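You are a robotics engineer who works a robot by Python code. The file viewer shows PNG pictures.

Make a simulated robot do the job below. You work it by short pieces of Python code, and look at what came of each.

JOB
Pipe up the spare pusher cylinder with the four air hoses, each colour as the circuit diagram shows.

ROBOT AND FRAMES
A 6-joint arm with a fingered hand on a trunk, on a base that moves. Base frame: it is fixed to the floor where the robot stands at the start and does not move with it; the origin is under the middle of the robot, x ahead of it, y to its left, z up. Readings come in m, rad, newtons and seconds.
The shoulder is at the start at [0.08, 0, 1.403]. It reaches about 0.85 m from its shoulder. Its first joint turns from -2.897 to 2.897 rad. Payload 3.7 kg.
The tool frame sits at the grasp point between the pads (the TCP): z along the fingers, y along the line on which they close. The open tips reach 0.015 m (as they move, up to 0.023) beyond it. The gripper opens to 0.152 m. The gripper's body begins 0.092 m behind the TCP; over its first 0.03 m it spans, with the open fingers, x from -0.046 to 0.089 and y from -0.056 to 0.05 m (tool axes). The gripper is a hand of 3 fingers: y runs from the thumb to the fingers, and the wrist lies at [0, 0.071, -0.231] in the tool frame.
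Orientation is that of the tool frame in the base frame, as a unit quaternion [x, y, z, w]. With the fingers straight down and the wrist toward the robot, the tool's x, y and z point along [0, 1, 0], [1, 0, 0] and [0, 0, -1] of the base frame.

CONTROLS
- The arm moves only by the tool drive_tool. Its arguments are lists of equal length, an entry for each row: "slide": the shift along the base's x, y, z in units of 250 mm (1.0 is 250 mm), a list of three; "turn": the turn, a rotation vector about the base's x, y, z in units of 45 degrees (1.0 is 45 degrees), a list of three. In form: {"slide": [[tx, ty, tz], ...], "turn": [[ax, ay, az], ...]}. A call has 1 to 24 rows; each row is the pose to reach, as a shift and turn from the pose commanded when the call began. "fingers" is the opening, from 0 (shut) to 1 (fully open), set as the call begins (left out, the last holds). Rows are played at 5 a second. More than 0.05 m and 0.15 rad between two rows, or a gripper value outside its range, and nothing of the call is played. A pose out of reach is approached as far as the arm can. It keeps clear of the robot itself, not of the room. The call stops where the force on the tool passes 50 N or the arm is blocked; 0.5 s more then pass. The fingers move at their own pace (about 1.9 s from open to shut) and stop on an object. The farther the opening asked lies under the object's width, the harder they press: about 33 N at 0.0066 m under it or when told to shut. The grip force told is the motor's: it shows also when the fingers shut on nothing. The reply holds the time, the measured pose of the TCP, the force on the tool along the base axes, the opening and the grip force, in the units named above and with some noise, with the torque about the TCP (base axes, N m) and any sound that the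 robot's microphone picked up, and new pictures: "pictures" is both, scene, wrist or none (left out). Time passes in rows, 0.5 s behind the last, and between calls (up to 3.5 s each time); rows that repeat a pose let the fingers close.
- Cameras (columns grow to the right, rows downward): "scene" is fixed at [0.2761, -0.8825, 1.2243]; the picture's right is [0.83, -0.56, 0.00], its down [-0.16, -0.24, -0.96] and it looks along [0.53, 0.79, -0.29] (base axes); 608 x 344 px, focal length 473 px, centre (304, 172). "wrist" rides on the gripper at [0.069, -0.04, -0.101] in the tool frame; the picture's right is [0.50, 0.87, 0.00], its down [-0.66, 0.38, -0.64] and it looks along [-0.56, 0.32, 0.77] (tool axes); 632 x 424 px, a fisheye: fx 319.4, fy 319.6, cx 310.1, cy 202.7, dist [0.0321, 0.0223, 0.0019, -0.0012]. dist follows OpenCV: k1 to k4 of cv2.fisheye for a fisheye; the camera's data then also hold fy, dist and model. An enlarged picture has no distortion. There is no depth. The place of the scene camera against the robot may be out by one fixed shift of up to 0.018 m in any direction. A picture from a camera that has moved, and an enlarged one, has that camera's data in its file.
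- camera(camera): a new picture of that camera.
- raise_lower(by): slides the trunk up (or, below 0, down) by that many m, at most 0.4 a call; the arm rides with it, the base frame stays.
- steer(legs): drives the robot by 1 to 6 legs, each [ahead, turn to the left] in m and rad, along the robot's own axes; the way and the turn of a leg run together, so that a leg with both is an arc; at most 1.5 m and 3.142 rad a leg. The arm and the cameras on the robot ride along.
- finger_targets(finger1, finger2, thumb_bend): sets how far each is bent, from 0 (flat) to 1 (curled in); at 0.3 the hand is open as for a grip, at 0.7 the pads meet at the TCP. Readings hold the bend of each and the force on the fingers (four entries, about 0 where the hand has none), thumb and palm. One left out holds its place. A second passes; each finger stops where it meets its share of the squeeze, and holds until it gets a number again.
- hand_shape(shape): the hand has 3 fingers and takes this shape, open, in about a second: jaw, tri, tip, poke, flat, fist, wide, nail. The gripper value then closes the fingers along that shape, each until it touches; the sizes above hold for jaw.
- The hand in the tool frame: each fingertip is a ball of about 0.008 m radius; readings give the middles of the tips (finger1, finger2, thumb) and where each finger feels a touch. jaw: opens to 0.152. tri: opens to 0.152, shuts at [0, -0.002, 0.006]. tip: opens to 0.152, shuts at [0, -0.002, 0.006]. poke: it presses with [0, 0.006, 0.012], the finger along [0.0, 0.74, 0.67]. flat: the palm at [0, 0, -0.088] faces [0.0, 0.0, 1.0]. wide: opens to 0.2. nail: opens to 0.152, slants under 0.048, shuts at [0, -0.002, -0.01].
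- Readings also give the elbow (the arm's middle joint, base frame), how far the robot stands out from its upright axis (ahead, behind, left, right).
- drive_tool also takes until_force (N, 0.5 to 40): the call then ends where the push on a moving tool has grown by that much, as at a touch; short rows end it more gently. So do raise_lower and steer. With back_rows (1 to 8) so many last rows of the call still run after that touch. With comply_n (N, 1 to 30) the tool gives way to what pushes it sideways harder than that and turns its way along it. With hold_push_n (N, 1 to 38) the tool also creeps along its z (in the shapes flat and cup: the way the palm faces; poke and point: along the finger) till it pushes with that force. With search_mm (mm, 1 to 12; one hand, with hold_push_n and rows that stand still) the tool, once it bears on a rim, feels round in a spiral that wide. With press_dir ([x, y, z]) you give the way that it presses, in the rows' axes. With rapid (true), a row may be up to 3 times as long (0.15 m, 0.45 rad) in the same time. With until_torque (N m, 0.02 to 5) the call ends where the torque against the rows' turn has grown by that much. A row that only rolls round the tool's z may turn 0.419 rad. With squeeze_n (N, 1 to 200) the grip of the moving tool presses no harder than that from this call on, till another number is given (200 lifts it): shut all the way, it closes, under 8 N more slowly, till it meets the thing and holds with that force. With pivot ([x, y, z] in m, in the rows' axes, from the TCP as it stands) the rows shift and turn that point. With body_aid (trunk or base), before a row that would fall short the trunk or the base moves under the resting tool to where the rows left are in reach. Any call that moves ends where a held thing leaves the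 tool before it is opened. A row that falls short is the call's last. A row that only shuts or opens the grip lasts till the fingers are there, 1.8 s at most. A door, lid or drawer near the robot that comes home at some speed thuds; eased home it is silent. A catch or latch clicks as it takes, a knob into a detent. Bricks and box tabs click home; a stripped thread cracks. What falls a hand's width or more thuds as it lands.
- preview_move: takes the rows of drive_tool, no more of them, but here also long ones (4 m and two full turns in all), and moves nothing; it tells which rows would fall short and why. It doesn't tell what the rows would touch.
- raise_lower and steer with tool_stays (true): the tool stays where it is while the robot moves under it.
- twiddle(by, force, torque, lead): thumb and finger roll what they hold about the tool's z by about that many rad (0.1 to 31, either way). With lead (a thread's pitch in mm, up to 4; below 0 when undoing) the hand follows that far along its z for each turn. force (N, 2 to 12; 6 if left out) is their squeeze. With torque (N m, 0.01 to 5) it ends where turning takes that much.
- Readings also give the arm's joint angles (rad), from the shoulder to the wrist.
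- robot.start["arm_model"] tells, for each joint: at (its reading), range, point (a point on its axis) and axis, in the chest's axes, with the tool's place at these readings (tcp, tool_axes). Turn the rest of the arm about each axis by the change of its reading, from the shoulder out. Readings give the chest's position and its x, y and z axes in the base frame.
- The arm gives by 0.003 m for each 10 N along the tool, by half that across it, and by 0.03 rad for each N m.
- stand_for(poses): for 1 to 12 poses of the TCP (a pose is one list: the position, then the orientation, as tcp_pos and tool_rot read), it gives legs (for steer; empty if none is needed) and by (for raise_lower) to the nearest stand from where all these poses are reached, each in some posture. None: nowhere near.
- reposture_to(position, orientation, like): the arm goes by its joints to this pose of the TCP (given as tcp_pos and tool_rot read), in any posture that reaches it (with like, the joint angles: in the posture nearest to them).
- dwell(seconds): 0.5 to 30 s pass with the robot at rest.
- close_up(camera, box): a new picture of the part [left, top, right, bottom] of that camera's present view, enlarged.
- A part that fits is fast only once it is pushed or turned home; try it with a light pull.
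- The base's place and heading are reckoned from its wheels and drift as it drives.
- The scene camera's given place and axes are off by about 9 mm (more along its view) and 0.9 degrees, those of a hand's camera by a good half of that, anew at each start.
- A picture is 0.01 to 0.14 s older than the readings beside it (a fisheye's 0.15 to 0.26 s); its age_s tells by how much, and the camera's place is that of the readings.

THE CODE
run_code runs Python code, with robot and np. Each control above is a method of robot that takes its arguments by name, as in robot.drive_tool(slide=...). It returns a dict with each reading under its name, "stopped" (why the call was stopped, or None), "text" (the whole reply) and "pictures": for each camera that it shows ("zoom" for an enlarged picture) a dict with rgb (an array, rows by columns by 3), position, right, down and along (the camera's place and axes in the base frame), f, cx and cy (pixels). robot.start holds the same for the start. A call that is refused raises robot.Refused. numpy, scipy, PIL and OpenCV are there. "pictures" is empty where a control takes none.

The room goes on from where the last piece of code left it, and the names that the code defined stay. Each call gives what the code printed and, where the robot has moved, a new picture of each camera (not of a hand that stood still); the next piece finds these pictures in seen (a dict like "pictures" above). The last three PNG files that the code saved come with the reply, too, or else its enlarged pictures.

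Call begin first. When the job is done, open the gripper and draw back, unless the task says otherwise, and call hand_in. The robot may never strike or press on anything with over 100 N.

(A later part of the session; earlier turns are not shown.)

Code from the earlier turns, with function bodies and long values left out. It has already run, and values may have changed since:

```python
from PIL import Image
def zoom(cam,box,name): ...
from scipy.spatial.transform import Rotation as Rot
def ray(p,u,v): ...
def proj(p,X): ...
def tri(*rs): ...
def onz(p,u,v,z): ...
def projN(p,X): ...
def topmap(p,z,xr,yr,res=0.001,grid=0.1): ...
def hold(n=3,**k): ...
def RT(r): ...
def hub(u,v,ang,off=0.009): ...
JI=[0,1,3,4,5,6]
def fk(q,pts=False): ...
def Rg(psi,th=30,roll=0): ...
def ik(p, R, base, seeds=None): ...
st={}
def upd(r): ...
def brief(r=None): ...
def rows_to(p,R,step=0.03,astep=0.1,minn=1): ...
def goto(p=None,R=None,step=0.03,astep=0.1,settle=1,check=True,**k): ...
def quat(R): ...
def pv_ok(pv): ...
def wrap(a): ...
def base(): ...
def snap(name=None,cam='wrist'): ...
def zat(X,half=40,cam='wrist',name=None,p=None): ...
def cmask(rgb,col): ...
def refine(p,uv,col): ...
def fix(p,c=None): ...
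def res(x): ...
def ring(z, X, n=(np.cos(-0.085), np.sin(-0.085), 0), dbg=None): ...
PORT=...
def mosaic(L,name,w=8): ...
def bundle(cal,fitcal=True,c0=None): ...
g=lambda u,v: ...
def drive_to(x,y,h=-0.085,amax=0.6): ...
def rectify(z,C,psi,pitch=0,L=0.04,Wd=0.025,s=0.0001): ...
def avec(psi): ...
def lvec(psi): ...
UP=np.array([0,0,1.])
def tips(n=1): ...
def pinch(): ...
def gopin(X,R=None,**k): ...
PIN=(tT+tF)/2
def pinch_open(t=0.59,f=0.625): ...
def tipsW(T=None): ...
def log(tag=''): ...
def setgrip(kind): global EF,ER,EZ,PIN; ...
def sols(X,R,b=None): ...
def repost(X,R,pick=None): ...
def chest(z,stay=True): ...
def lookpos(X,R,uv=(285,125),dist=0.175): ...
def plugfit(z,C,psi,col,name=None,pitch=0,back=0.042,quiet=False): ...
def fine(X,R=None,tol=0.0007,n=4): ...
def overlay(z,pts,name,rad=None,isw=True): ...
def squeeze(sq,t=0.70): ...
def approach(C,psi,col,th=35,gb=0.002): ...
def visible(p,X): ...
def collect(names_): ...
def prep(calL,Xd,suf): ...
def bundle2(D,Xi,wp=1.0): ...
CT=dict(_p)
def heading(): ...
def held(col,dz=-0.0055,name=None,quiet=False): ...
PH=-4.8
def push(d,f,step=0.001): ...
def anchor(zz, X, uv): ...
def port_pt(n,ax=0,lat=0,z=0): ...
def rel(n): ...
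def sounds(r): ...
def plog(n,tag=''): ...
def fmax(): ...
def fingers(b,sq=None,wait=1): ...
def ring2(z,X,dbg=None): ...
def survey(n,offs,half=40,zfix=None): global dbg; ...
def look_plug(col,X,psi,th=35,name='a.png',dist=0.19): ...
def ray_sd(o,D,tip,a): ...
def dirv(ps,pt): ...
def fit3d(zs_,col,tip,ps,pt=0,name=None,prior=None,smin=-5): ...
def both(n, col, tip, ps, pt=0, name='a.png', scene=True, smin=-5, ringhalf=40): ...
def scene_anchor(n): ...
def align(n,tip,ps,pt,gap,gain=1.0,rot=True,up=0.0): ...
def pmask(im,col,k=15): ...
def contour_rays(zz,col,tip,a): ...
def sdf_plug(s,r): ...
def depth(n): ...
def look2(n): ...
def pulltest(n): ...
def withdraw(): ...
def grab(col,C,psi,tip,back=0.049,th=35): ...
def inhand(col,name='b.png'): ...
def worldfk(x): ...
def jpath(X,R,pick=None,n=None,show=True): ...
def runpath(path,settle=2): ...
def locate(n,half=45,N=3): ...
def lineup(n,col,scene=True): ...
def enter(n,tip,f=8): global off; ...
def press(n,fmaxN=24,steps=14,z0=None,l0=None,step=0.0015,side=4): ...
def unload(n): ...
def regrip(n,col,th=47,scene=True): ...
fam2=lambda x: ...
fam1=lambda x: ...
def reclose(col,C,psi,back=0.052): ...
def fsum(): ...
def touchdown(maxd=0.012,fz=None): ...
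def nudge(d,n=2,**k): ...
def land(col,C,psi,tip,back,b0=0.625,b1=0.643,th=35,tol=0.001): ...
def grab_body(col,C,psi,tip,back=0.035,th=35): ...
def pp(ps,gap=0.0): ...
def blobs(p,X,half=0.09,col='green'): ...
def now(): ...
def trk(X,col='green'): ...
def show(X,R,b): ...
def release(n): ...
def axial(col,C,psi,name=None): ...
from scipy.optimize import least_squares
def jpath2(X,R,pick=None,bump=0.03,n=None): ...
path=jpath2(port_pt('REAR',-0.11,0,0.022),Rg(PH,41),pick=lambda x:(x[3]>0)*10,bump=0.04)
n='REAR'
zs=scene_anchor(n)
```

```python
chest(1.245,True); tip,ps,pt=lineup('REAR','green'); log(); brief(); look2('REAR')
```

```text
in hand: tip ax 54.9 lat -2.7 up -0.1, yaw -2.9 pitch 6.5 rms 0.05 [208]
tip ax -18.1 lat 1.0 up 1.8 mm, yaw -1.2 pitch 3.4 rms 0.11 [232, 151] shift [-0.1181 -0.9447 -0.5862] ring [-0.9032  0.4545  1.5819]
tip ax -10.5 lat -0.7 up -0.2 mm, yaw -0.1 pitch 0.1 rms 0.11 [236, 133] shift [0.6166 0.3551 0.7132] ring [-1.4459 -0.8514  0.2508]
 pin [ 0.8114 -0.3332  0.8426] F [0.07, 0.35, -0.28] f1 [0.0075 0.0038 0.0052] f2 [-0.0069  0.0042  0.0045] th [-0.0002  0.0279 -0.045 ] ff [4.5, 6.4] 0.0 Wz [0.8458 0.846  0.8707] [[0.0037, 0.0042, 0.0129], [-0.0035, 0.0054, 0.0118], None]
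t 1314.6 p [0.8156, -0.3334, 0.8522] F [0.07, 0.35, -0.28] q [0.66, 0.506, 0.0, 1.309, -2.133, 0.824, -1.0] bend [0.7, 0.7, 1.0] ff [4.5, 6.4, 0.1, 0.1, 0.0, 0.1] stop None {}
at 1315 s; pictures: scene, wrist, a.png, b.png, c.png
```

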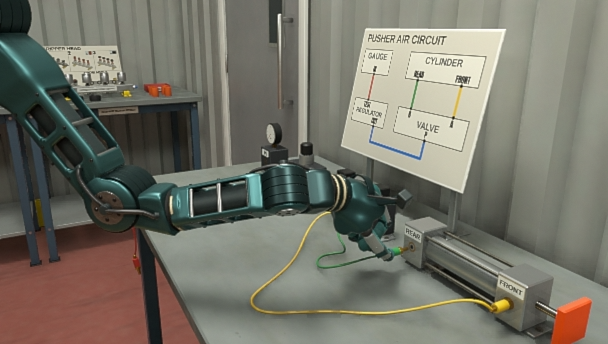

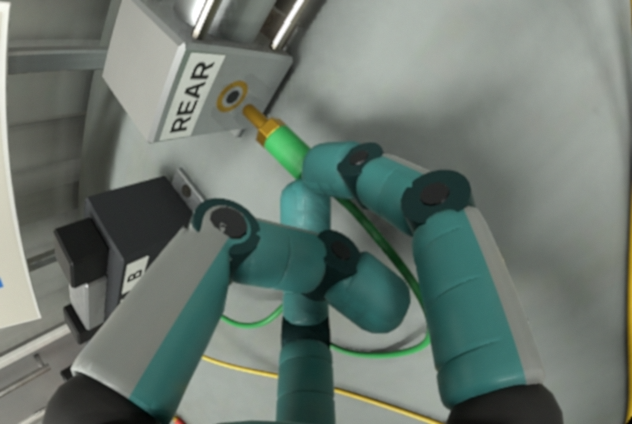

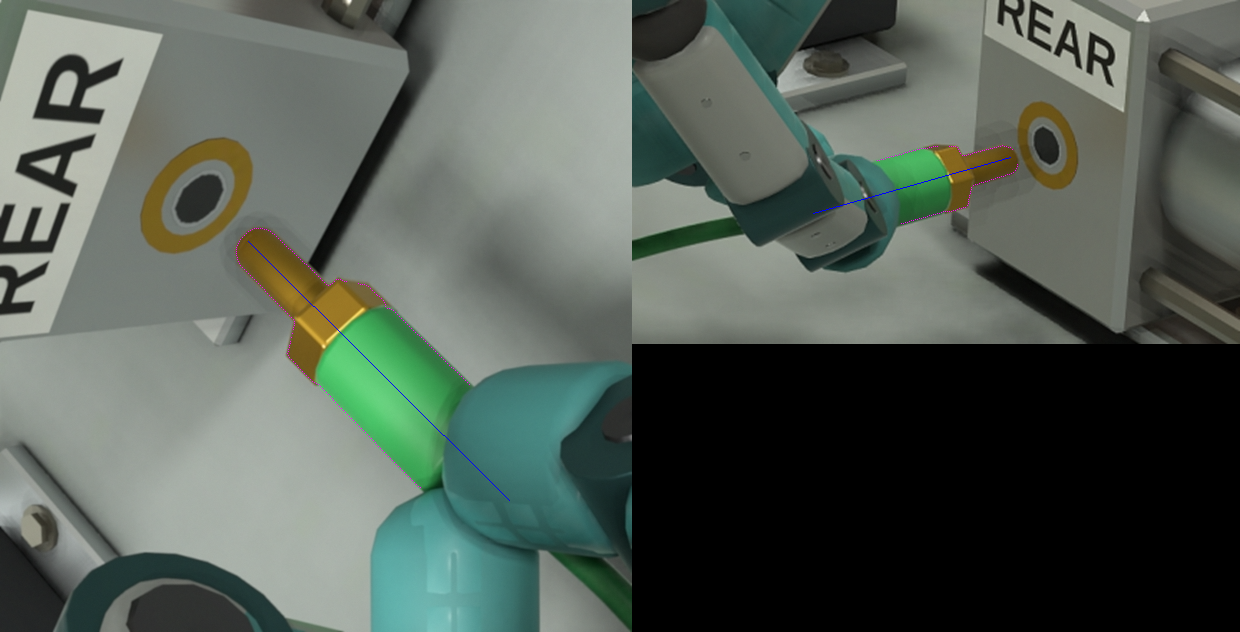

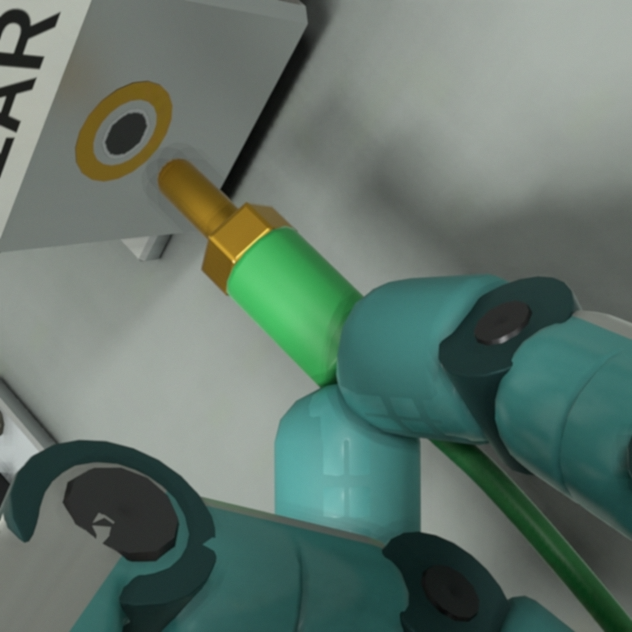

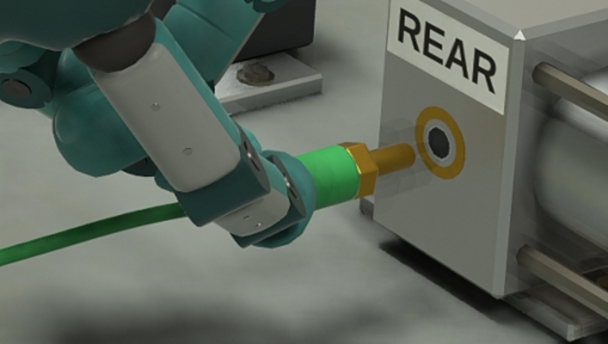

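```python
z0,l0=enter('REAR',tip); r=press('REAR',19,18,z0,l0,side=3); print(r); look2('REAR'); brief()
```

```text
STOPPED stopped in row 18: the force on the tool changed by as much as was asked; the commanded pose now lies on the row's line, as far along as the tool got
depth 3.6 rel [-0.0521 -0.001   0.003 ] Fa -0.9 Fl 0.0 Fz -0.1 ff [5.8, 6.2] x [0.0075, -0.0069] [[0.0045, 0.0025, 0.0138], [-0.003, 0.0061, 0.0127]] 
0 rel [-0.052  -0.001   0.0029] Fa -2.6 Fl -0.2 Fz -0.3 ff [6.4, 6.5] x [0.0075, -0.0069] [[0.005, 0.0034, 0.0133], [-0.0045, 0.006, 0.0121]] 
1 rel [-0.0491 -0.0002  0.0042] Fa -3.8 Fl 0.4 Fz -0.0 ff [4.5, 6.7] x [0.0075, -0.0069] [[0.0046, 0.0047, 0.013], [-0.0046, 0.0032, 0.0126]] 
2 rel [-0.0491 -0.0018  0.0019] Fa -3.4 Fl 0.3 Fz 0.2 ff [4.7, 7.4] x [0.0075, -0.0069] [[0.0044, 0.0038, 0.0126], [-0.0053, 0.0042, 0.0131]] 
3 rel [-0.0458 -0.0017  0.0027] Fa -3.8 Fl 0.9 Fz -0.1 ff [4.4, 7.4] x [0.0075, -0.0069] [[0.0043, 0.0049, 0.0121], [-0.0053, 0.0047, 0.0135]] 
4 rel [-0.0454 -0.0014  0.0031] Fa -5.9 Fl 0.4 Fz -0.3 ff [5.3, 6.9] x [0.0075, -0.0069] [[0.0059, 0.0031, 0.0132], [-0.0033, 0.0037, 0.0139]] 
5 rel [-0.0459 -0.0017  0.0029] Fa -7.3 Fl 1.3 Fz 0.2 ff [4.1, 8.5] x [0.0075, -0.0069] [[0.0041, 0.0042, 0.0138], [-0.0062, 0.0031, 0.0125]] 
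6 rel [-0.0457 -0.0019  0.0037] Fa -8.4 Fl 1.2 Fz 0.9 ff [6.2, 6.7] x [0.0071, -0.0074] [[0.0063, 0.0031, 0.0143], [-0.0062, 0.0037, 0.0143]] 
7 rel [-0.0455 -0.002   0.0034] Fa -11.3 Fl 0.6 Fz 1.4 ff [7.5, 7.5] x [0.0071, -0.0076] [[0.0057, 0.0028, 0.0152], [-0.0064, 0.0029, 0.0147]] 
8 rel [-0.0455 -0.0006  0.0026] Fa -14.2 Fl 0.2 Fz 1.9 ff [8.5, 8.0] x [0.0071, -0.0076] [[0.007, 0.0025, 0.0148], [-0.0071, 0.0035, 0.014]] 
9 rel [-0.0432 -0.0021  0.0047] Fa -14.9 Fl 1.8 Fz 3.1 ff [8.5, 10.2] x [0.0071, -0.0088] [[0.0054, 0.0031, 0.0149], [-0.007, 0.0024, 0.0134]] 
False
t 1329.2 p [0.8385, -0.3359, 0.8541] F [-14.7, 3.06, 3.07] q [0.627, 0.583, 0.0, 1.169, -2.115, 0.77, -1.042] bend [0.7, 0.69, 1.0] ff [8.5, 10.2, 0.0, 0.0, 0.0, 0.0] stop None {}
at 1329 s; pictures: scene, wrist, b.png, c.png
```

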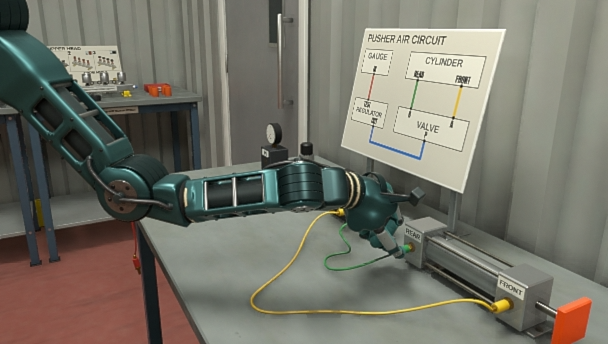

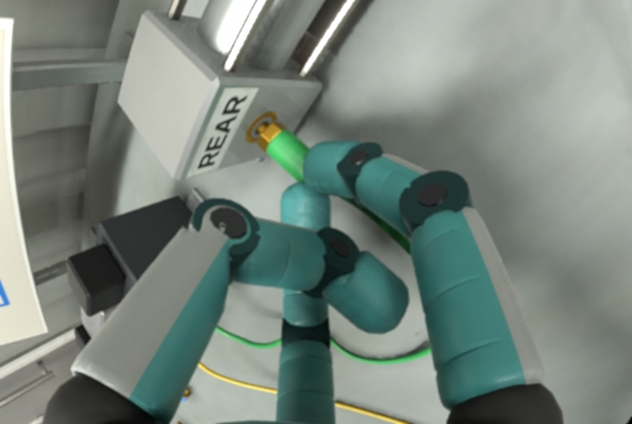

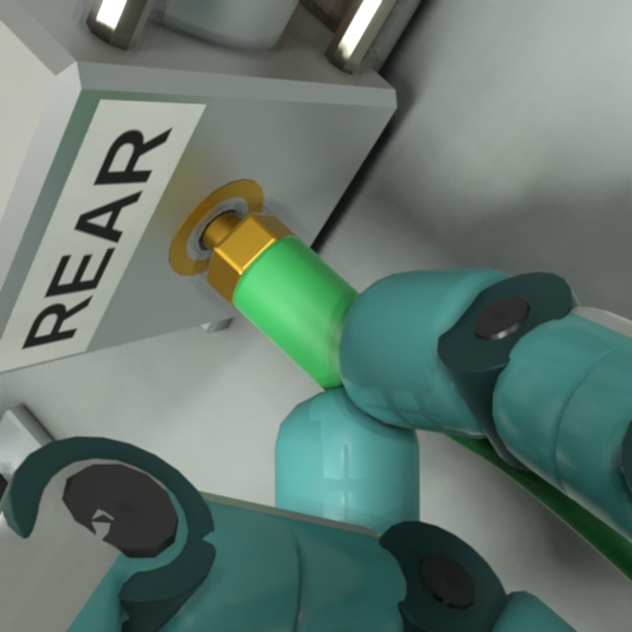

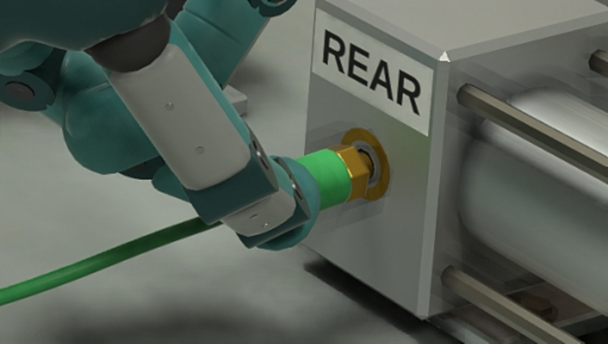

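```python
regrip('REAR','green'); r=press('REAR',21,16,z0=0,l0=0); print(r, st['r'].get('heard')); look2('REAR'); brief()
```

```text
unloaded rel [-0.0443 -0.0026  0.0035] Fa -1.8 Fl 0.4 Fz 2.8 ff [5.5, 6.3] x [0.0071, -0.008] [[0.005, 0.0017, 0.015], [-0.0058, 0.0051, 0.0135]] 
tip ax 10.2 lat -0.2 up 0.4 mm, yaw 0.3 pitch 1.6 rms 0.15 [168, 104] shift [ 0.3509 -0.9098 -0.1528] ring [ 0.466   1.3647 -0.6799]
[-0.0002 -0.0001 -0.0004] [-0.0441  0.0001  0.0004]
 rel [-0.0448  0.0002  0.0006] Fa -2.0 Fl 0.3 Fz -0.2 ff [1.7, 3.8] x [0.0092, -0.0091] [[0.0028, 0.0065, 0.0079], [-0.0029, 0.0055, 0.0079]] 
 rel [-0.0447  0.0002  0.0005] Fa -1.9 Fl 0.1 Fz -0.0 ff [5.4, 8.0] x [0.0091, -0.0078] [[0.0035, 0.0047, 0.0084], [-0.0031, 0.0056, 0.008]] 
0 rel [-0.0442 -0.      0.0004] Fa -5.3 Fl 0.5 Fz 0.2 ff [5.5, 8.7] x [0.0091, -0.0078] [[0.0034, 0.0055, 0.0084], [-0.0034, 0.007, 0.0083]] 
1 rel [-0.0447 -0.0006 -0.0006] Fa -7.3 Fl 0.5 Fz 0.1 ff [5.7, 9.2] x [0.0091, -0.0078] [[0.003, 0.0058, 0.0075], [-0.003, 0.0063, 0.0074]] 
2 rel [-0.0442 -0.0001 -0.0003] Fa -9.0 Fl -0.2 Fz -0.2 ff [6.1, 9.0] x [0.0091, -0.0078] [[0.0033, 0.0064, 0.007], [-0.0034, 0.0056, 0.0074]] 
3 rel [-0.043  -0.0009  0.0011] Fa -11.3 Fl 0.6 Fz -0.1 ff [6.3, 9.2] x [0.0091, -0.0078] [[0.0034, 0.0063, 0.0066], [-0.0035, 0.0057, 0.0083]] 
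4 rel [-0.0424  0.0006 -0.0002] Fa -12.8 Fl 0.6 Fz 0.5 ff [6.9, 9.6] x [0.0087, -0.0078] [[0.0036, 0.0061, 0.0067], [-0.0023, 0.0057, 0.0081]] 
NUDGE {'heard': 'snap'}
5 rel [-0.0398  0.0004  0.0002] Fa -10.4 Fl 0.3 Fz 0.5 ff [7.2, 9.0] x [0.0087, -0.0078] [[0.0032, 0.0053, 0.008], [-0.003, 0.0062, 0.0079]] {'heard': 'snap'}
True snap
t 1350.7 p [0.8404, -0.3336, 0.8502] F [-10.39, 1.13, 0.48] q [0.646, 0.511, 0.0, 1.155, -1.775, 0.677, -1.353] bend [0.69, 0.7, 1.0] ff [7.2, 9.0, 0.0, 0.0, 0.0, 0.1] stop None {'heard': 'snap'}
at 1351 s; pictures: scene, wrist, a.png, b.png, c.png
```

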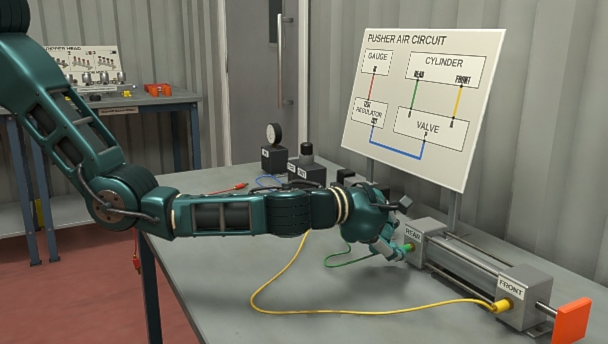

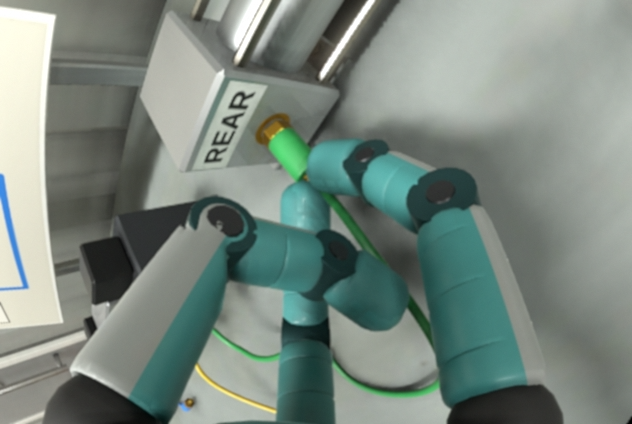

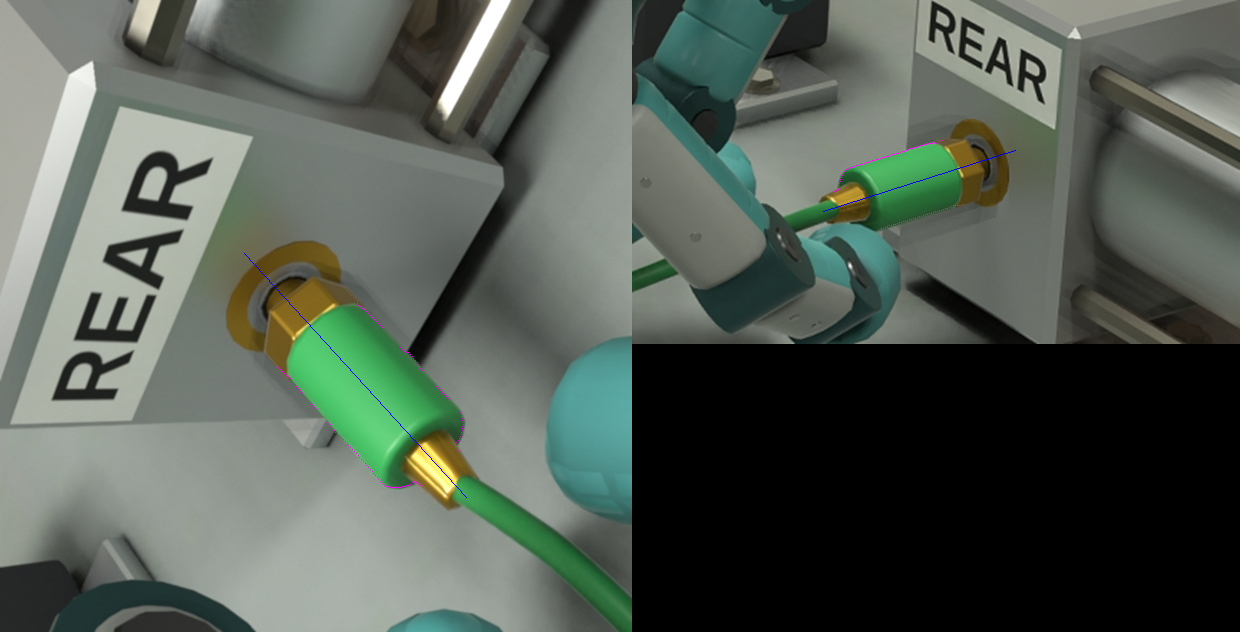

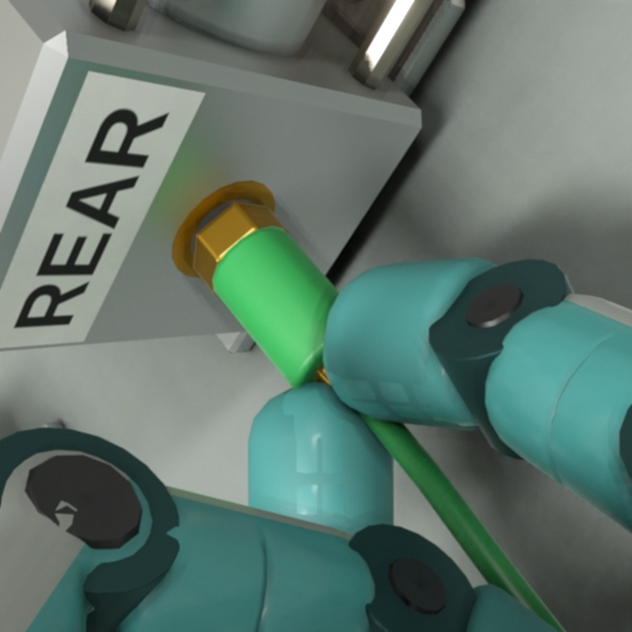

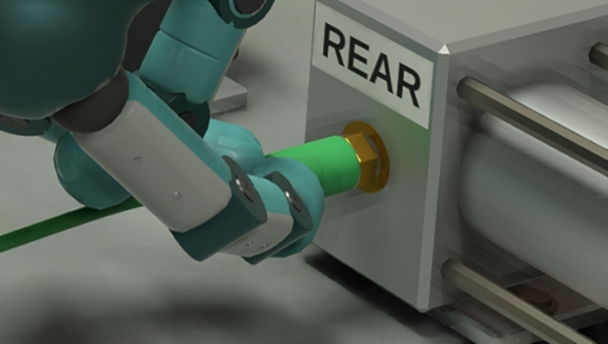

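```python
pulltest('REAR'); release('REAR'); chest(1.40,False); zat(PORT['REAR']+[-0.03,0.0,0],16,'scene','b.png'); zat(np.array([0.78,-0.25,0.82]),40,'scene','c.png'); brief()
```

```text
pull rel [-0.0399  0.0004  0.0005] Fa -6.4 Fl 0.0 Fz 0.1 ff [7.0, 8.7] x [0.0087, -0.0078] [[0.0026, 0.0064, 0.0069], [-0.0028, 0.0061, 0.0075]] 
pull rel [-0.0393 -0.0009 -0.0006] Fa -4.5 Fl -0.3 Fz 0.5 ff [6.5, 8.1] x [0.0087, -0.0078] [[0.0035, 0.0063, 0.0076], [-0.0026, 0.0058, 0.0085]] 
pull rel [-0.04    0.0005 -0.0004] Fa 1.0 Fl -0.4 Fz 1.1 ff [6.9, 8.0] x [0.0094, -0.0078] [[0.0027, 0.007, 0.0071], [-0.0036, 0.0046, 0.0079]] 
pull rel [-0.0404  0.0005 -0.0005] Fa 3.5 Fl -0.1 Fz 0.6 ff [6.4, 7.8] x [0.0094, -0.0078] [[0.0029, 0.0066, 0.008], [-0.0023, 0.0045, 0.0078]] 
 pin [ 0.7954 -0.3286  0.8991] F [-0.09, 0.17, -0.29] f1 [0.0217 0.0134 0.0061] f2 [-0.0223  0.0132  0.006 ] th [-0.0001  0.029  -0.0392] ff [0.0, 0.0] 0.0 Wz [0.8952 0.8954 0.9145] 
t 1363.9 p [0.7991, -0.3302, 1.0649] F [0.3, 0.9, -0.3] q [0.707, 0.422, 0.0, 1.539, -2.032, 0.831, -0.979] bend [0.61, 0.61, 1.0] ff [0.0, 0.0, 0.0, 0.0, 0.0, 0.0] stop None {}
at 1364 s; pictures: scene, wrist, b.png, c.png
```

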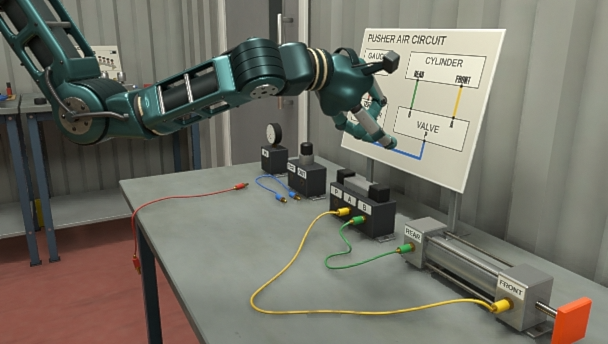

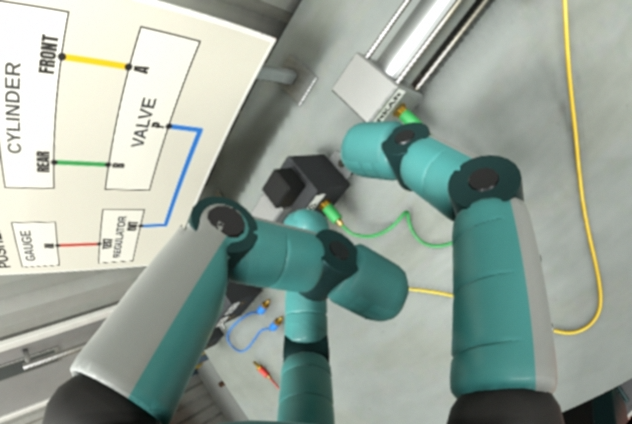

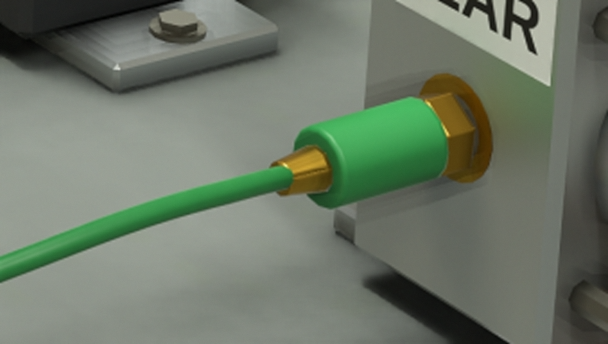

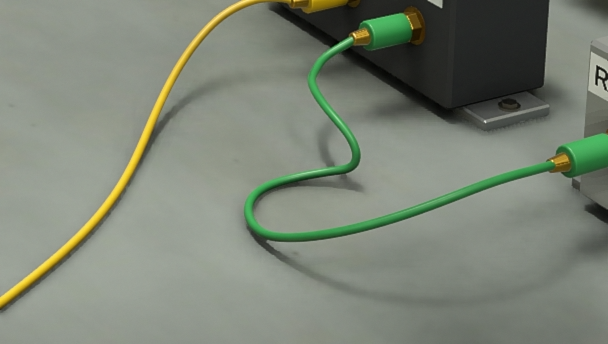

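```python
def one(X,R,b,sign):
    s=[x for x in sols(X,R,b)]
    return [np.round(x,2).tolist() for x in s]
for bx,by in ((0.215,0.1),(0.225,0.2),(0.235,0.3),(0.24,0.4)):
    for cz in (1.15,1.2):
        bb=(bx,by,-0.085,cz)
        print(bx,by,cz,'b1 th35',one([0.854,0.108,0.809],Rg(-93,35),bb,0),'th25',one([0.854,0.108,0.809],Rg(-93,25),bb,0))
for bx,by in ((0.215,0.05),(0.215,0.1),(0.225,0.2),(0.235,0.3),(0.24,0.45)):
    bb=(bx,by,-0.085,1.18)
    print(bx,by,'r2',one([0.789,0.226,0.809],Rg(14.5,35),bb,0))
    for n in ('IN','TEST','OUT','P'): print('    ',n,one(port_pt(n,-0.03),Rg(PH,45),bb,0))
```

```text
0.215 0.1 1.15 b1 th35 [] th25 []
0.215 0.1 1.2 b1 th35 [] th25 []
0.225 0.2 1.15 b1 th35 [[-0.26, 1.0, 0.61, -1.31, -1.8, -1.54]] th25 [[-0.21, 0.95, 0.81, -1.16, -1.81, -1.67]]
0.225 0.2 1.2 b1 th35 [] th25 [[-0.21, 0.97, 0.59, -1.13, -1.73, -1.48]]
0.235 0.3 1.15 b1 th35 [[-0.09, 0.88, 0.85, -1.32, -1.66, -1.71]] th25 [[-0.03, 0.89, 0.95, -1.15, -1.68, -1.81]]
0.235 0.3 1.2 b1 th35 [[-0.09, 0.9, 0.61, -1.31, -1.61, -1.5]] th25 [[-0.03, 0.88, 0.78, -1.14, -1.61, -1.65]]
0.24 0.4 1.15 b1 th35 [[0.1, 0.9, 0.81, -1.29, -1.48, -1.74]] th25 [[0.15, 0.93, 0.86, -1.1, -1.5, -1.84]]
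0.24 0.4 1.2 b1 th35 [[0.1, 0.94, 0.54, -1.32, -1.42, -1.51]] th25 [[0.15, 0.94, 0.66, -1.12, -1.41, -1.67]]
0.215 0.05 r2 [[-0.49, 0.21, 1.94, -0.2, -0.85, -2.97]]
     IN [[-0.71, 0.65, 1.18, 1.98, 0.78, 1.1], [-0.71, 0.65, 1.18, -1.16, -0.78, -2.04]]
     TEST [[-0.39, 0.37, 1.69, -0.64, -0.68, -2.58], [-0.39, 0.37, 1.69, 2.5, 0.68, 0.56]]
     OUT [[-0.24, 0.31, 1.77, -0.41, -0.64, -2.79], [-0.24, 0.31, 1.77, 2.74, 0.64, 0.35]]
     P [[0.19, 0.31, 1.78, 0.32, -0.63, 2.87], [0.19, 0.31, 1.78, -2.82, 0.63, -0.28]]
0.215 0.1 r2 []
     IN [[-0.62, 0.56, 1.35, 2.12, 0.74, 0.94], [-0.62, 0.56, 1.35, -1.02, -0.74, -2.2]]
     TEST [[-0.26, 0.33, 1.74, -0.45, -0.64, -2.75], [-0.26, 0.33, 1.74, 2.7, 0.64, 0.39]]
     OUT [[-0.11, 0.3, 1.79, -0.19, -0.62, -2.98]]
     P [[0.31, 0.35, 1.71, 0.52, -0.65, 2.69], [0.31, 0.35, 1.71, -2.62, 0.65, -0.46]]
0.225 0.2 r2 [[-0.04, 0.11, 2.08, 0.36, -0.92, 2.84], [-0.04, 0.11, 2.08, -2.78, 0.92, -0.31]]
     IN [[-0.42, 0.4, 1.62, -0.71, -0.68, -2.51], [-0.42, 0.4, 1.62, 2.43, 0.68, 0.63]]
     TEST []
     OUT [[0.15, 0.3, 1.79, 0.27, -0.62, 2.91]]
     P [[0.53, 0.46, 1.53, 0.87, -0.72, 2.37], [0.53, 0.46, 1.53, -2.28, 0.72, -0.77]]
0.235 0.3 r2 [[0.28, 0.14, 2.04, 0.71, -1.05, 2.56]]
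     IN [[-0.19, 0.31, 1.76, -0.32, -0.62, -2.86], [-0.19, 0.31, 1.76, 2.82, 0.62, 0.28]]
     TEST [[0.26, 0.32, 1.75, 0.44, -0.64, 2.76], [0.26, 0.32, 1.75, -2.7, 0.64, -0.38]]
     OUT [[0.4, 0.38, 1.67, 0.67, -0.69, 2.56], [0.4, 0.38, 1.67, -2.48, 0.69, -0.58]]
     P [[0.71, 0.64, 1.2, 1.15, -0.79, 2.06], [0.71, 0.64, 1.2, -1.99, 0.79, -1.08]]
0.24 0.45 r2 [[0.65, 0.34, 1.74, 1.03, -1.23, 2.25]]
     IN [[0.2, 0.34, 1.72, 0.36, -0.61, 2.83], [0.2, 0.34, 1.72, -2.78, 0.61, -0.32]]
     TEST [[0.58, 0.52, 1.42, 0.96, -0.73, 2.27], [0.58, 0.52, 1.42, -2.19, 0.73, -0.87]]
     OUT [[0.68, 0.63, 1.22, 1.13, -0.77, 2.08], [0.68, 0.63, 1.22, -2.01, 0.77, -1.06]]
     P []
at 1364 s; pictures: none, as the robot has not moved
```

```python
nrm=np.array([0.5,-0.866,0])
for uv in ((435,194),(468,183),(485,178),(362,158),(390,146)):
    o,d=ray(CT,*uv); t=(0.009-o@nrm)/(d@nrm); X=o+t*d-0.009*nrm; print(uv,X.round(4),'r',np.hypot(X[0],X[1]).round(4))
gopin([0.66,-0.12,1.08],step=0.04); chest(1.44,False); brief()
repost([0.64,-0.03,1.08],Rg(-45,30),pick=fam2); drive_to(0.232,0.30,amax=0.75); print(base(),pinch()); brief()
```

```text
(435, 194) [ 0.0385  0.0222 -0.0414] r 0.0445
(468, 183) [ 0.046   0.0265 -0.0426] r 0.0531
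(485, 178) [ 0.0497  0.0287 -0.0434] r 0.0574
(362, 158) [ 0.0247  0.0143 -0.012 ] r 0.0285
(390, 146) [ 0.0334  0.0193 -0.0126] r 0.0385
t 1367.1 p [0.6625, -0.1196, 1.1305] F [0.0, -0.1, 0.0] q [0.442, -0.216, 0.0, 2.457, -2.503, 0.833, -0.49] bend [0.61, 0.61, 1.0] ff [0.0, 0.1, 0.0, 0.0, 0.0, 0.0] stop None {}
to [-0.49  0.01  2.31 -1.06 -1.55 -2.4 ]
[[0.0, -0.744], [-0.221, 0.0], [0.0, 1.5], [0.221, 0.0], [0.0, -0.75]]
(0.2285, 0.3005, -0.114, 1.4428) [0.6669 0.2592 1.0802]
t 1382.2 p [0.6707, 0.2553, 1.0891] F [0.7, 0.1, 0.2] q [-0.487, 0.01, 0.0, 2.309, -1.054, -1.541, -2.398] bend [0.61, 0.61, 0.99] ff [0.0, 0.0, 0.1, 0.0, 0.0, 0.1] stop None {}
at 1382 s; pictures: scene, wrist
```

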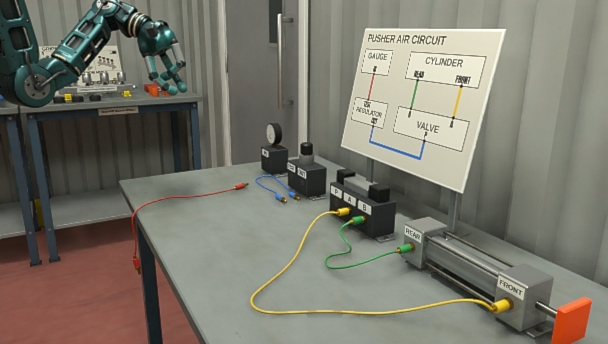

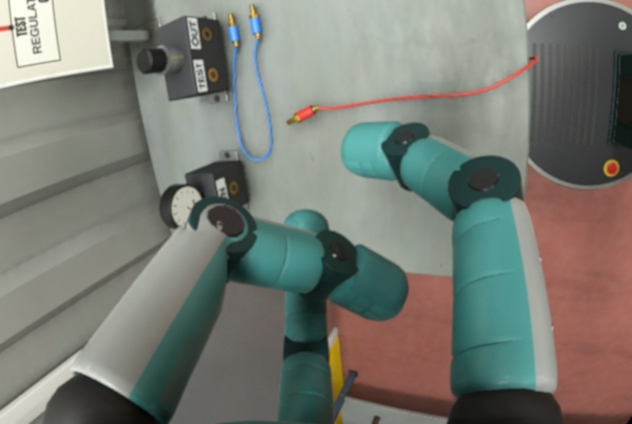

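```python
chest(1.32,False); gopin([0.76,0.19,0.95],Rg(-75,33),step=0.03); chest(1.16,True); brief()
R=Rg(-80,33); gopin([0.825,0.15,0.90],R,step=0.015,settle=2); tips(); brief()
p=snap('a.png'); Image.fromarray(topmap(fix(p),0.8075,(0.78,0.96),(0.02,0.22),res=0.0003,grid=0.02)).save('b.png'); print(blobs(p,[0.87,0.09],0.09,'blue')[0])
C=blobs(p,[0.85,0.09],0.09,'blue')[0][0][0]; z=zat(C,60); C,psi,tip=plugfit(z,C,-93,'blue','c.png')
```

```text
t 1389.1 p [0.7614, 0.185, 0.9588] F [1.1, 0.0, 0.8] q [-0.295, 0.658, 0.0, 1.909, -1.342, -1.773, -2.557] bend [0.61, 0.61, 0.99] ff [0.0, 0.0, 0.0, 0.1, 0.0, 0.0] stop None {}
t 1391.5 p [0.8261, 0.1447, 0.9094] F [-0.49, 0.06, 0.02] q [-0.188, 0.735, 0.0, 1.494, -1.279, -1.674, -2.225] bend [0.61, 0.61, 1.0] ff [0.0, 0.0, 0.1, 0.0, 0.1, 0.0] stop None {}
[(array([0.8531, 0.0983, 0.8075]), np.float64(-87.16329033730665)), (array([0.8926, 0.0972, 0.8075]), np.float64(-94.56516257702337))]
plug C [0.853  0.0986 0.8075] psi -91.4 tip [0.8522 0.0661 0.8075] w stem 6.58 body 14.60 n 95/169
at 1392 s; pictures: scene, wrist, a.png, b.png, c.png
```

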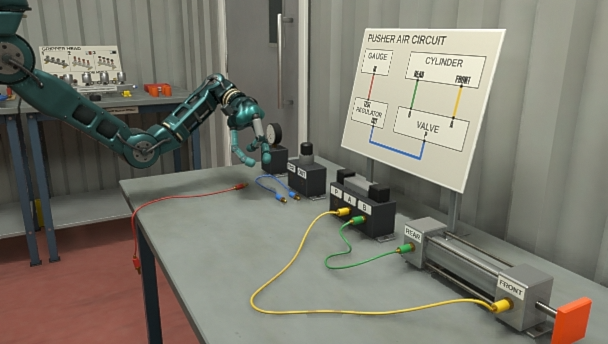

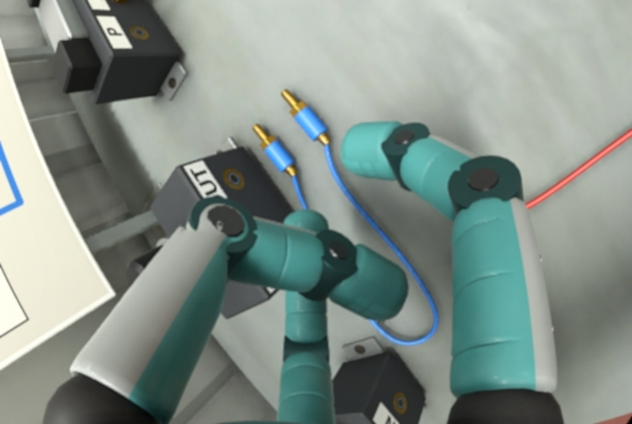

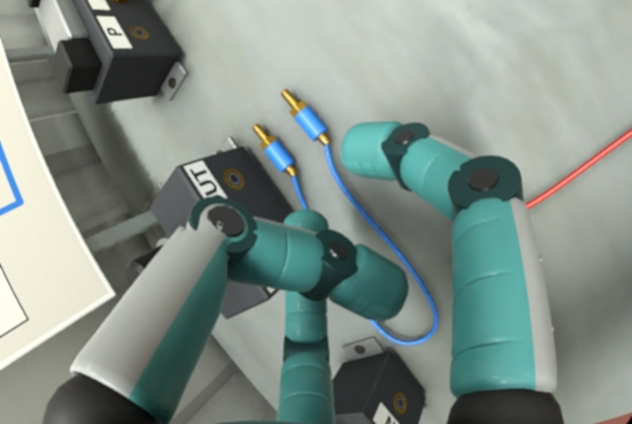

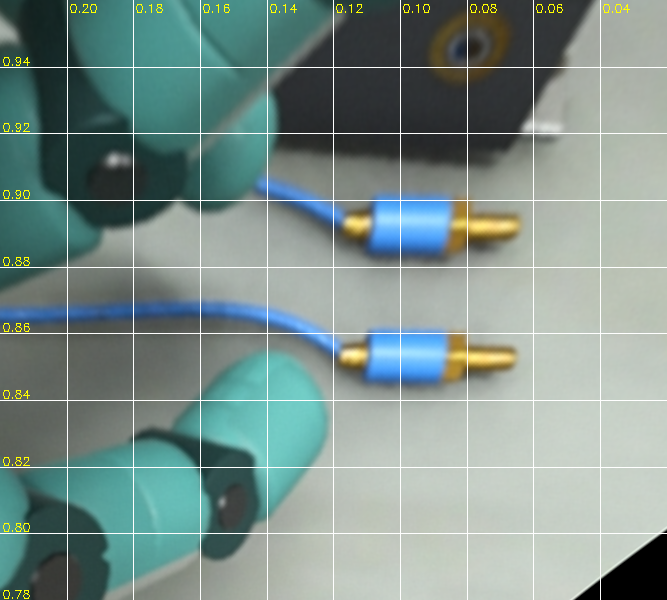

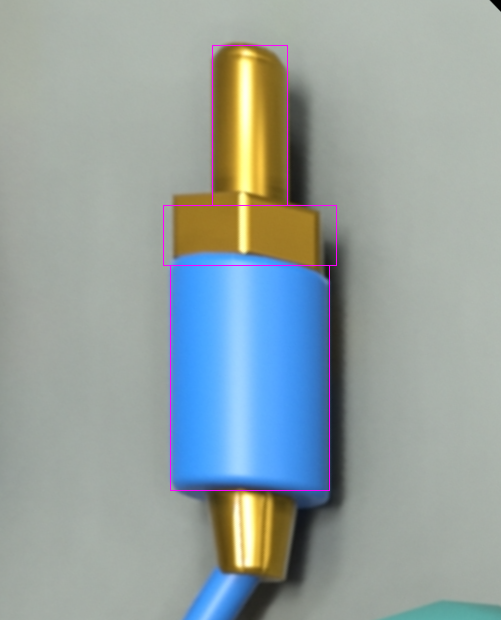

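```python
def land2(col,C,psi,tip,back,b0=0.635,b1=0.643,th=35,tol=0.001,dy=0):
    R=Rg(psi+dy,th); G=tip-back*avec(psi); G[2]=max(0.86,pinch()[2]-0.03)
    fingers(b0,12); gopin(G,R,step=0.012,settle=2)
    G[2]=0.8215; r=gopin(G,R,step=0.005,settle=2,until_force=4); log('above')
    if r['stopped']: raise Exception('touched')
    C,psi,tip,ax,lat,z=axial(col,C,psi)
    for i in range(4):
        e=(ax-back)*avec(psi)+lat*lvec(psi)
        if np.abs(e).max()<0.0011: break
        nudge(e); C,psi,tip,ax,lat,z=axial(col,C,psi)
    fingers(b1,12); touchdown(0.014)
    for i in range(4):
        C,psi,tip,ax,lat,z=axial(col,C,psi); e=(ax-back)*avec(psi)+lat*lvec(psi)
        if abs(ax-back)<tol and abs(lat)<0.0013 or i==3: break
        nudge(e+UP*0.0008,1); touchdown()
    log('down')
    return C,psi,tip,z
C,psi,tip,za=land2('blue',C,psi,tip,0.0485,dy=7); Image.fromarray(za['rgb']).save('a.png'); zat(pinch()+[0.02,0.02,0.02],24,'scene','c.png'); brief()
```

```text
above pin [0.8526 0.1158 0.8213] F [0.12, 0.16, -0.05] f1 [0.0197 0.0109 0.0065] f2 [-0.0193  0.0109  0.0063] th [-0.0003  0.0299 -0.04  ] ff [0.0, 0.0] 0.0 Wz [0.819  0.8193 0.8462] 
PIN behind tip 49.3 mm, rear lateral 0.1 mm, yaw -7.4
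PIN behind tip 50.6 mm, rear lateral 0.3 mm, yaw -7.1
PIN behind tip 47.1 mm, rear lateral -0.7 mm, yaw -7.2
PIN behind tip 49.9 mm, rear lateral 0.3 mm, yaw -7.2
NUDGE stopped in row 3: the held thing left the tool; the commanded pose is now the measured one
NUDGE stopped in row 3: the held thing left the tool; the commanded pose is now the measured one
PIN behind tip 46.6 mm, rear lateral -0.4 mm, yaw -7.2
down pin [0.852  0.1129 0.8117] F [0.46, 0.16, 0.5] f1 [0.0167 0.0099 0.0064] f2 [-0.0168  0.0099  0.0058] th [ 0.0003  0.0298 -0.0399] ff [0.0, 0.3] 0.0 Wz [0.8102 0.8106 0.8364] 
t 1416.8 p [0.8525, 0.1083, 0.8211] F [0.46, 0.16, 0.5] q [-0.129, 0.761, 0.0, 1.056, -1.3, -1.555, -1.833] bend [0.64, 0.64, 1.0] ff [0.0, 0.3, 0.1, 0.0, 0.0, 0.1] stop stopped in row 3: the held thing left the tool; the commanded pose is now the measured one {}
at 1417 s; pictures: scene, wrist, a.png, c.png
```

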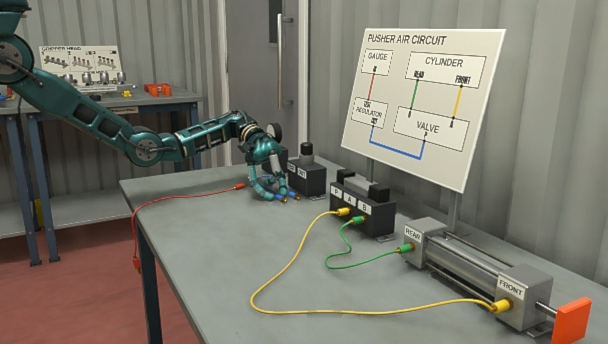

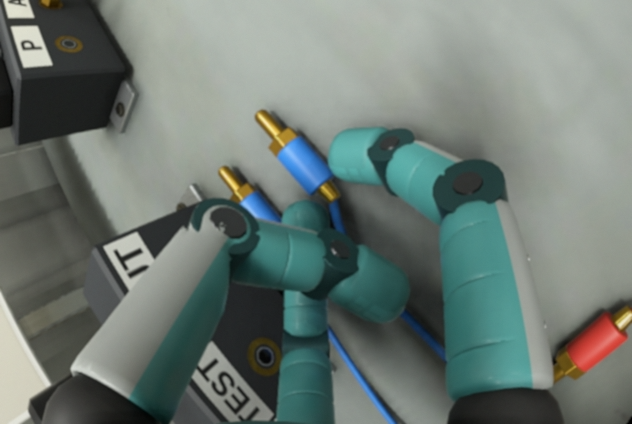

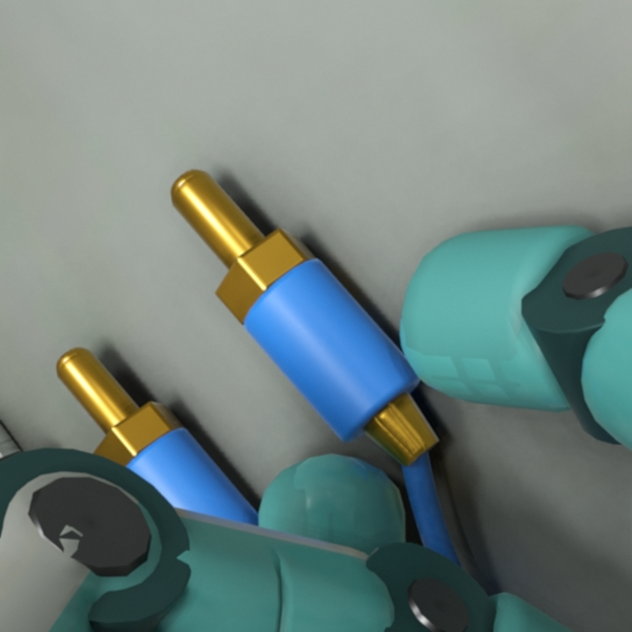

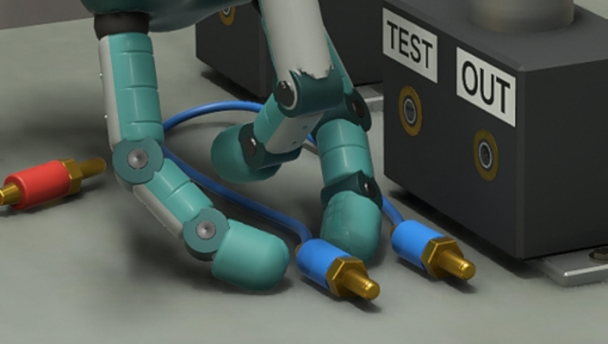

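```python
gopin(pinch()-0.002*avec(psi)+0.0006*UP,Rg(psi+4,35),step=0.002,settle=2); touchdown(); C,psi,tip,ax,lat,za=axial('blue',C,psi); log()
fingers(0.70,9,2); log('closed'); C,psi,tip,ax,lat,zb=axial('blue',C,psi); Image.fromarray(np.hstack([za['rgb'],zb['rgb']])).save('a.png')
```

```text
PIN behind tip 49.7 mm, rear lateral 1.2 mm, yaw -4.1
 pin [0.8528 0.115  0.8107] F [-0.22, -0.3, 0.71] f1 [0.0167 0.0099 0.0064] f2 [-0.0168  0.0099  0.0058] th [ 0.0003  0.0298 -0.0399] ff [0.7, 0.0] 0.0 Wz [0.8091 0.8097 0.8358] [[0.0134, 0.014, 0.0159], None, None]
closed pin [0.8528 0.115  0.8105] F [-0.42, -0.23, 0.14] f1 [0.0147 0.0077 0.0055] f2 [-0.0067  0.0039  0.0057] th [-0.0001  0.0285 -0.0438] ff [0.2, 0.2] 0.0 Wz [0.8109 0.813  0.8396] 
PIN behind tip 54.9 mm, rear lateral -4.0 mm, yaw -5.9
at 1421 s; pictures: scene, wrist, a.png
```

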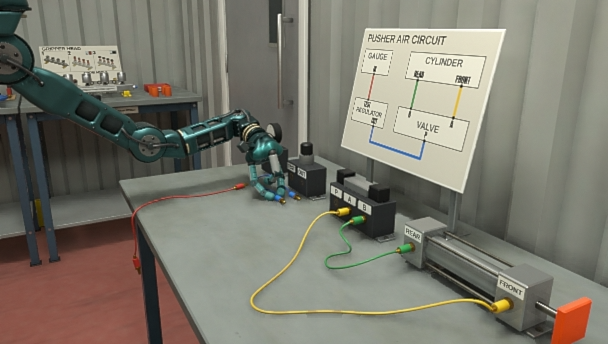

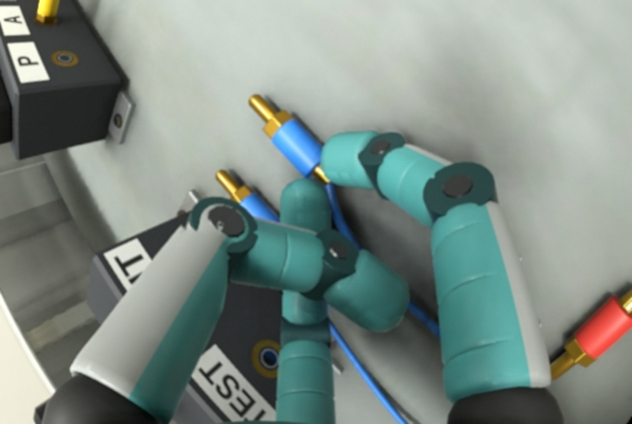

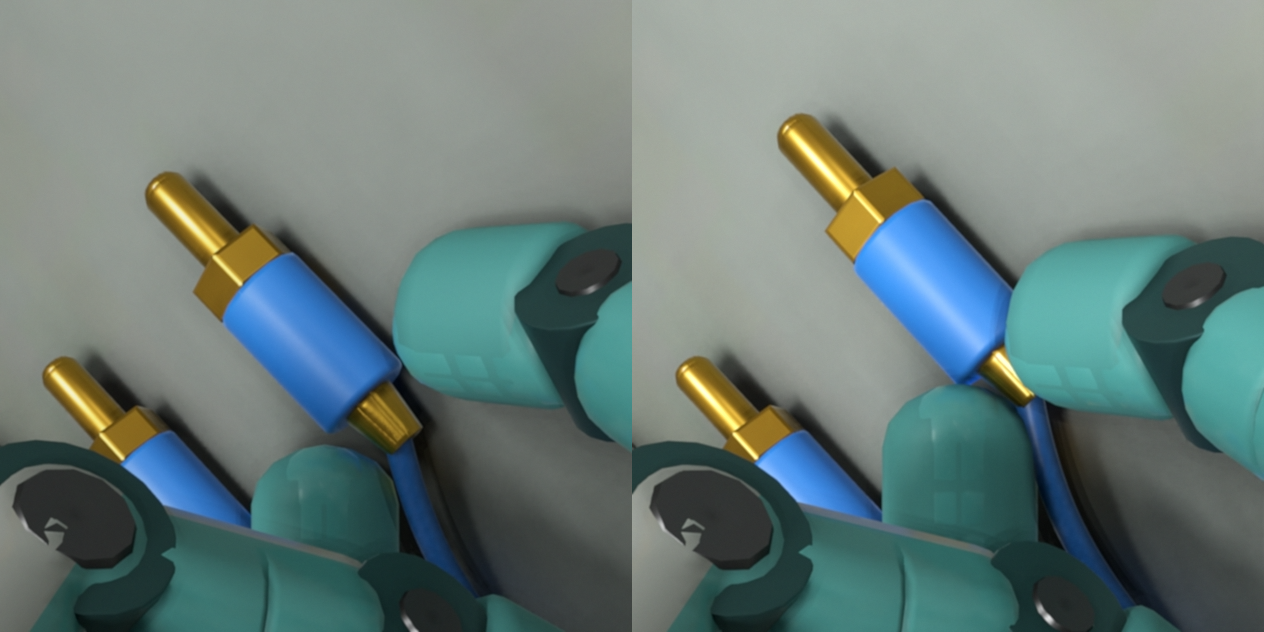

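```python
def reclose2(col,C,psi,back=0.051,b=0.652,dy=None):
    fingers(b,12); nudge([0,0,0.001],1)
    if dy is not None: gopin(pinch(),Rg(psi+dy,35),settle=2)
    for i in range(5):
        C,psi,tip,ax,lat,z=axial(col,C,psi); e=(ax-back)*avec(psi)+lat*lvec(psi); e[2]=np.clip(0.8112-tipsW()[:2,2].mean(),-0.002,0.002)
        if abs(ax-back)<0.001 and abs(lat)<0.0012 and abs(e[2])<0.0008 and fsum()<0.5: break
        if fsum()>0.5: e[2]=max(e[2],0.0008)
        if i<4: nudge(e,1)
    log('ready')
    fingers(0.70,10,2); log('closed'); C,psi,tip,ax,lat,zb=axial(col,C,psi); Image.fromarray(np.hstack([z['rgb'],zb['rgb']])).save('a.png')
    return C,psi,tip
C,psi,tip=reclose2('blue',C,psi,0.051,dy=2)
```

```text
PIN behind tip 54.6 mm, rear lateral -3.9 mm, yaw -1.5
PIN behind tip 49.9 mm, rear lateral 0.6 mm, yaw -1.4
PIN behind tip 51.6 mm, rear lateral 0.0 mm, yaw -1.4
ready pin [0.85   0.1135 0.8127] F [0.06, 0.14, -0.4] f1 [0.0148 0.009  0.0065] f2 [-0.0154  0.0093  0.0062] th [-0.0001  0.0294 -0.0388] ff [0.0, 0.1] 0.0 Wz [0.8117 0.8116 0.837 ] 
closed pin [0.8499 0.1136 0.8132] F [0.06, -0.12, 0.48] f1 [0.0071 0.0033 0.0065] f2 [-0.0081  0.004   0.007 ] th [-0.0006  0.0275 -0.0426] ff [3.3, 1.9] 0.0 Wz [0.8154 0.8145 0.8417] [[0.0023, 0.0061, 0.0125], [-0.0035, 0.0044, 0.0125], None]
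PIN behind tip 56.7 mm, rear lateral -1.5 mm, yaw 4.2
at 1431 s; pictures: scene, wrist, a.png
```

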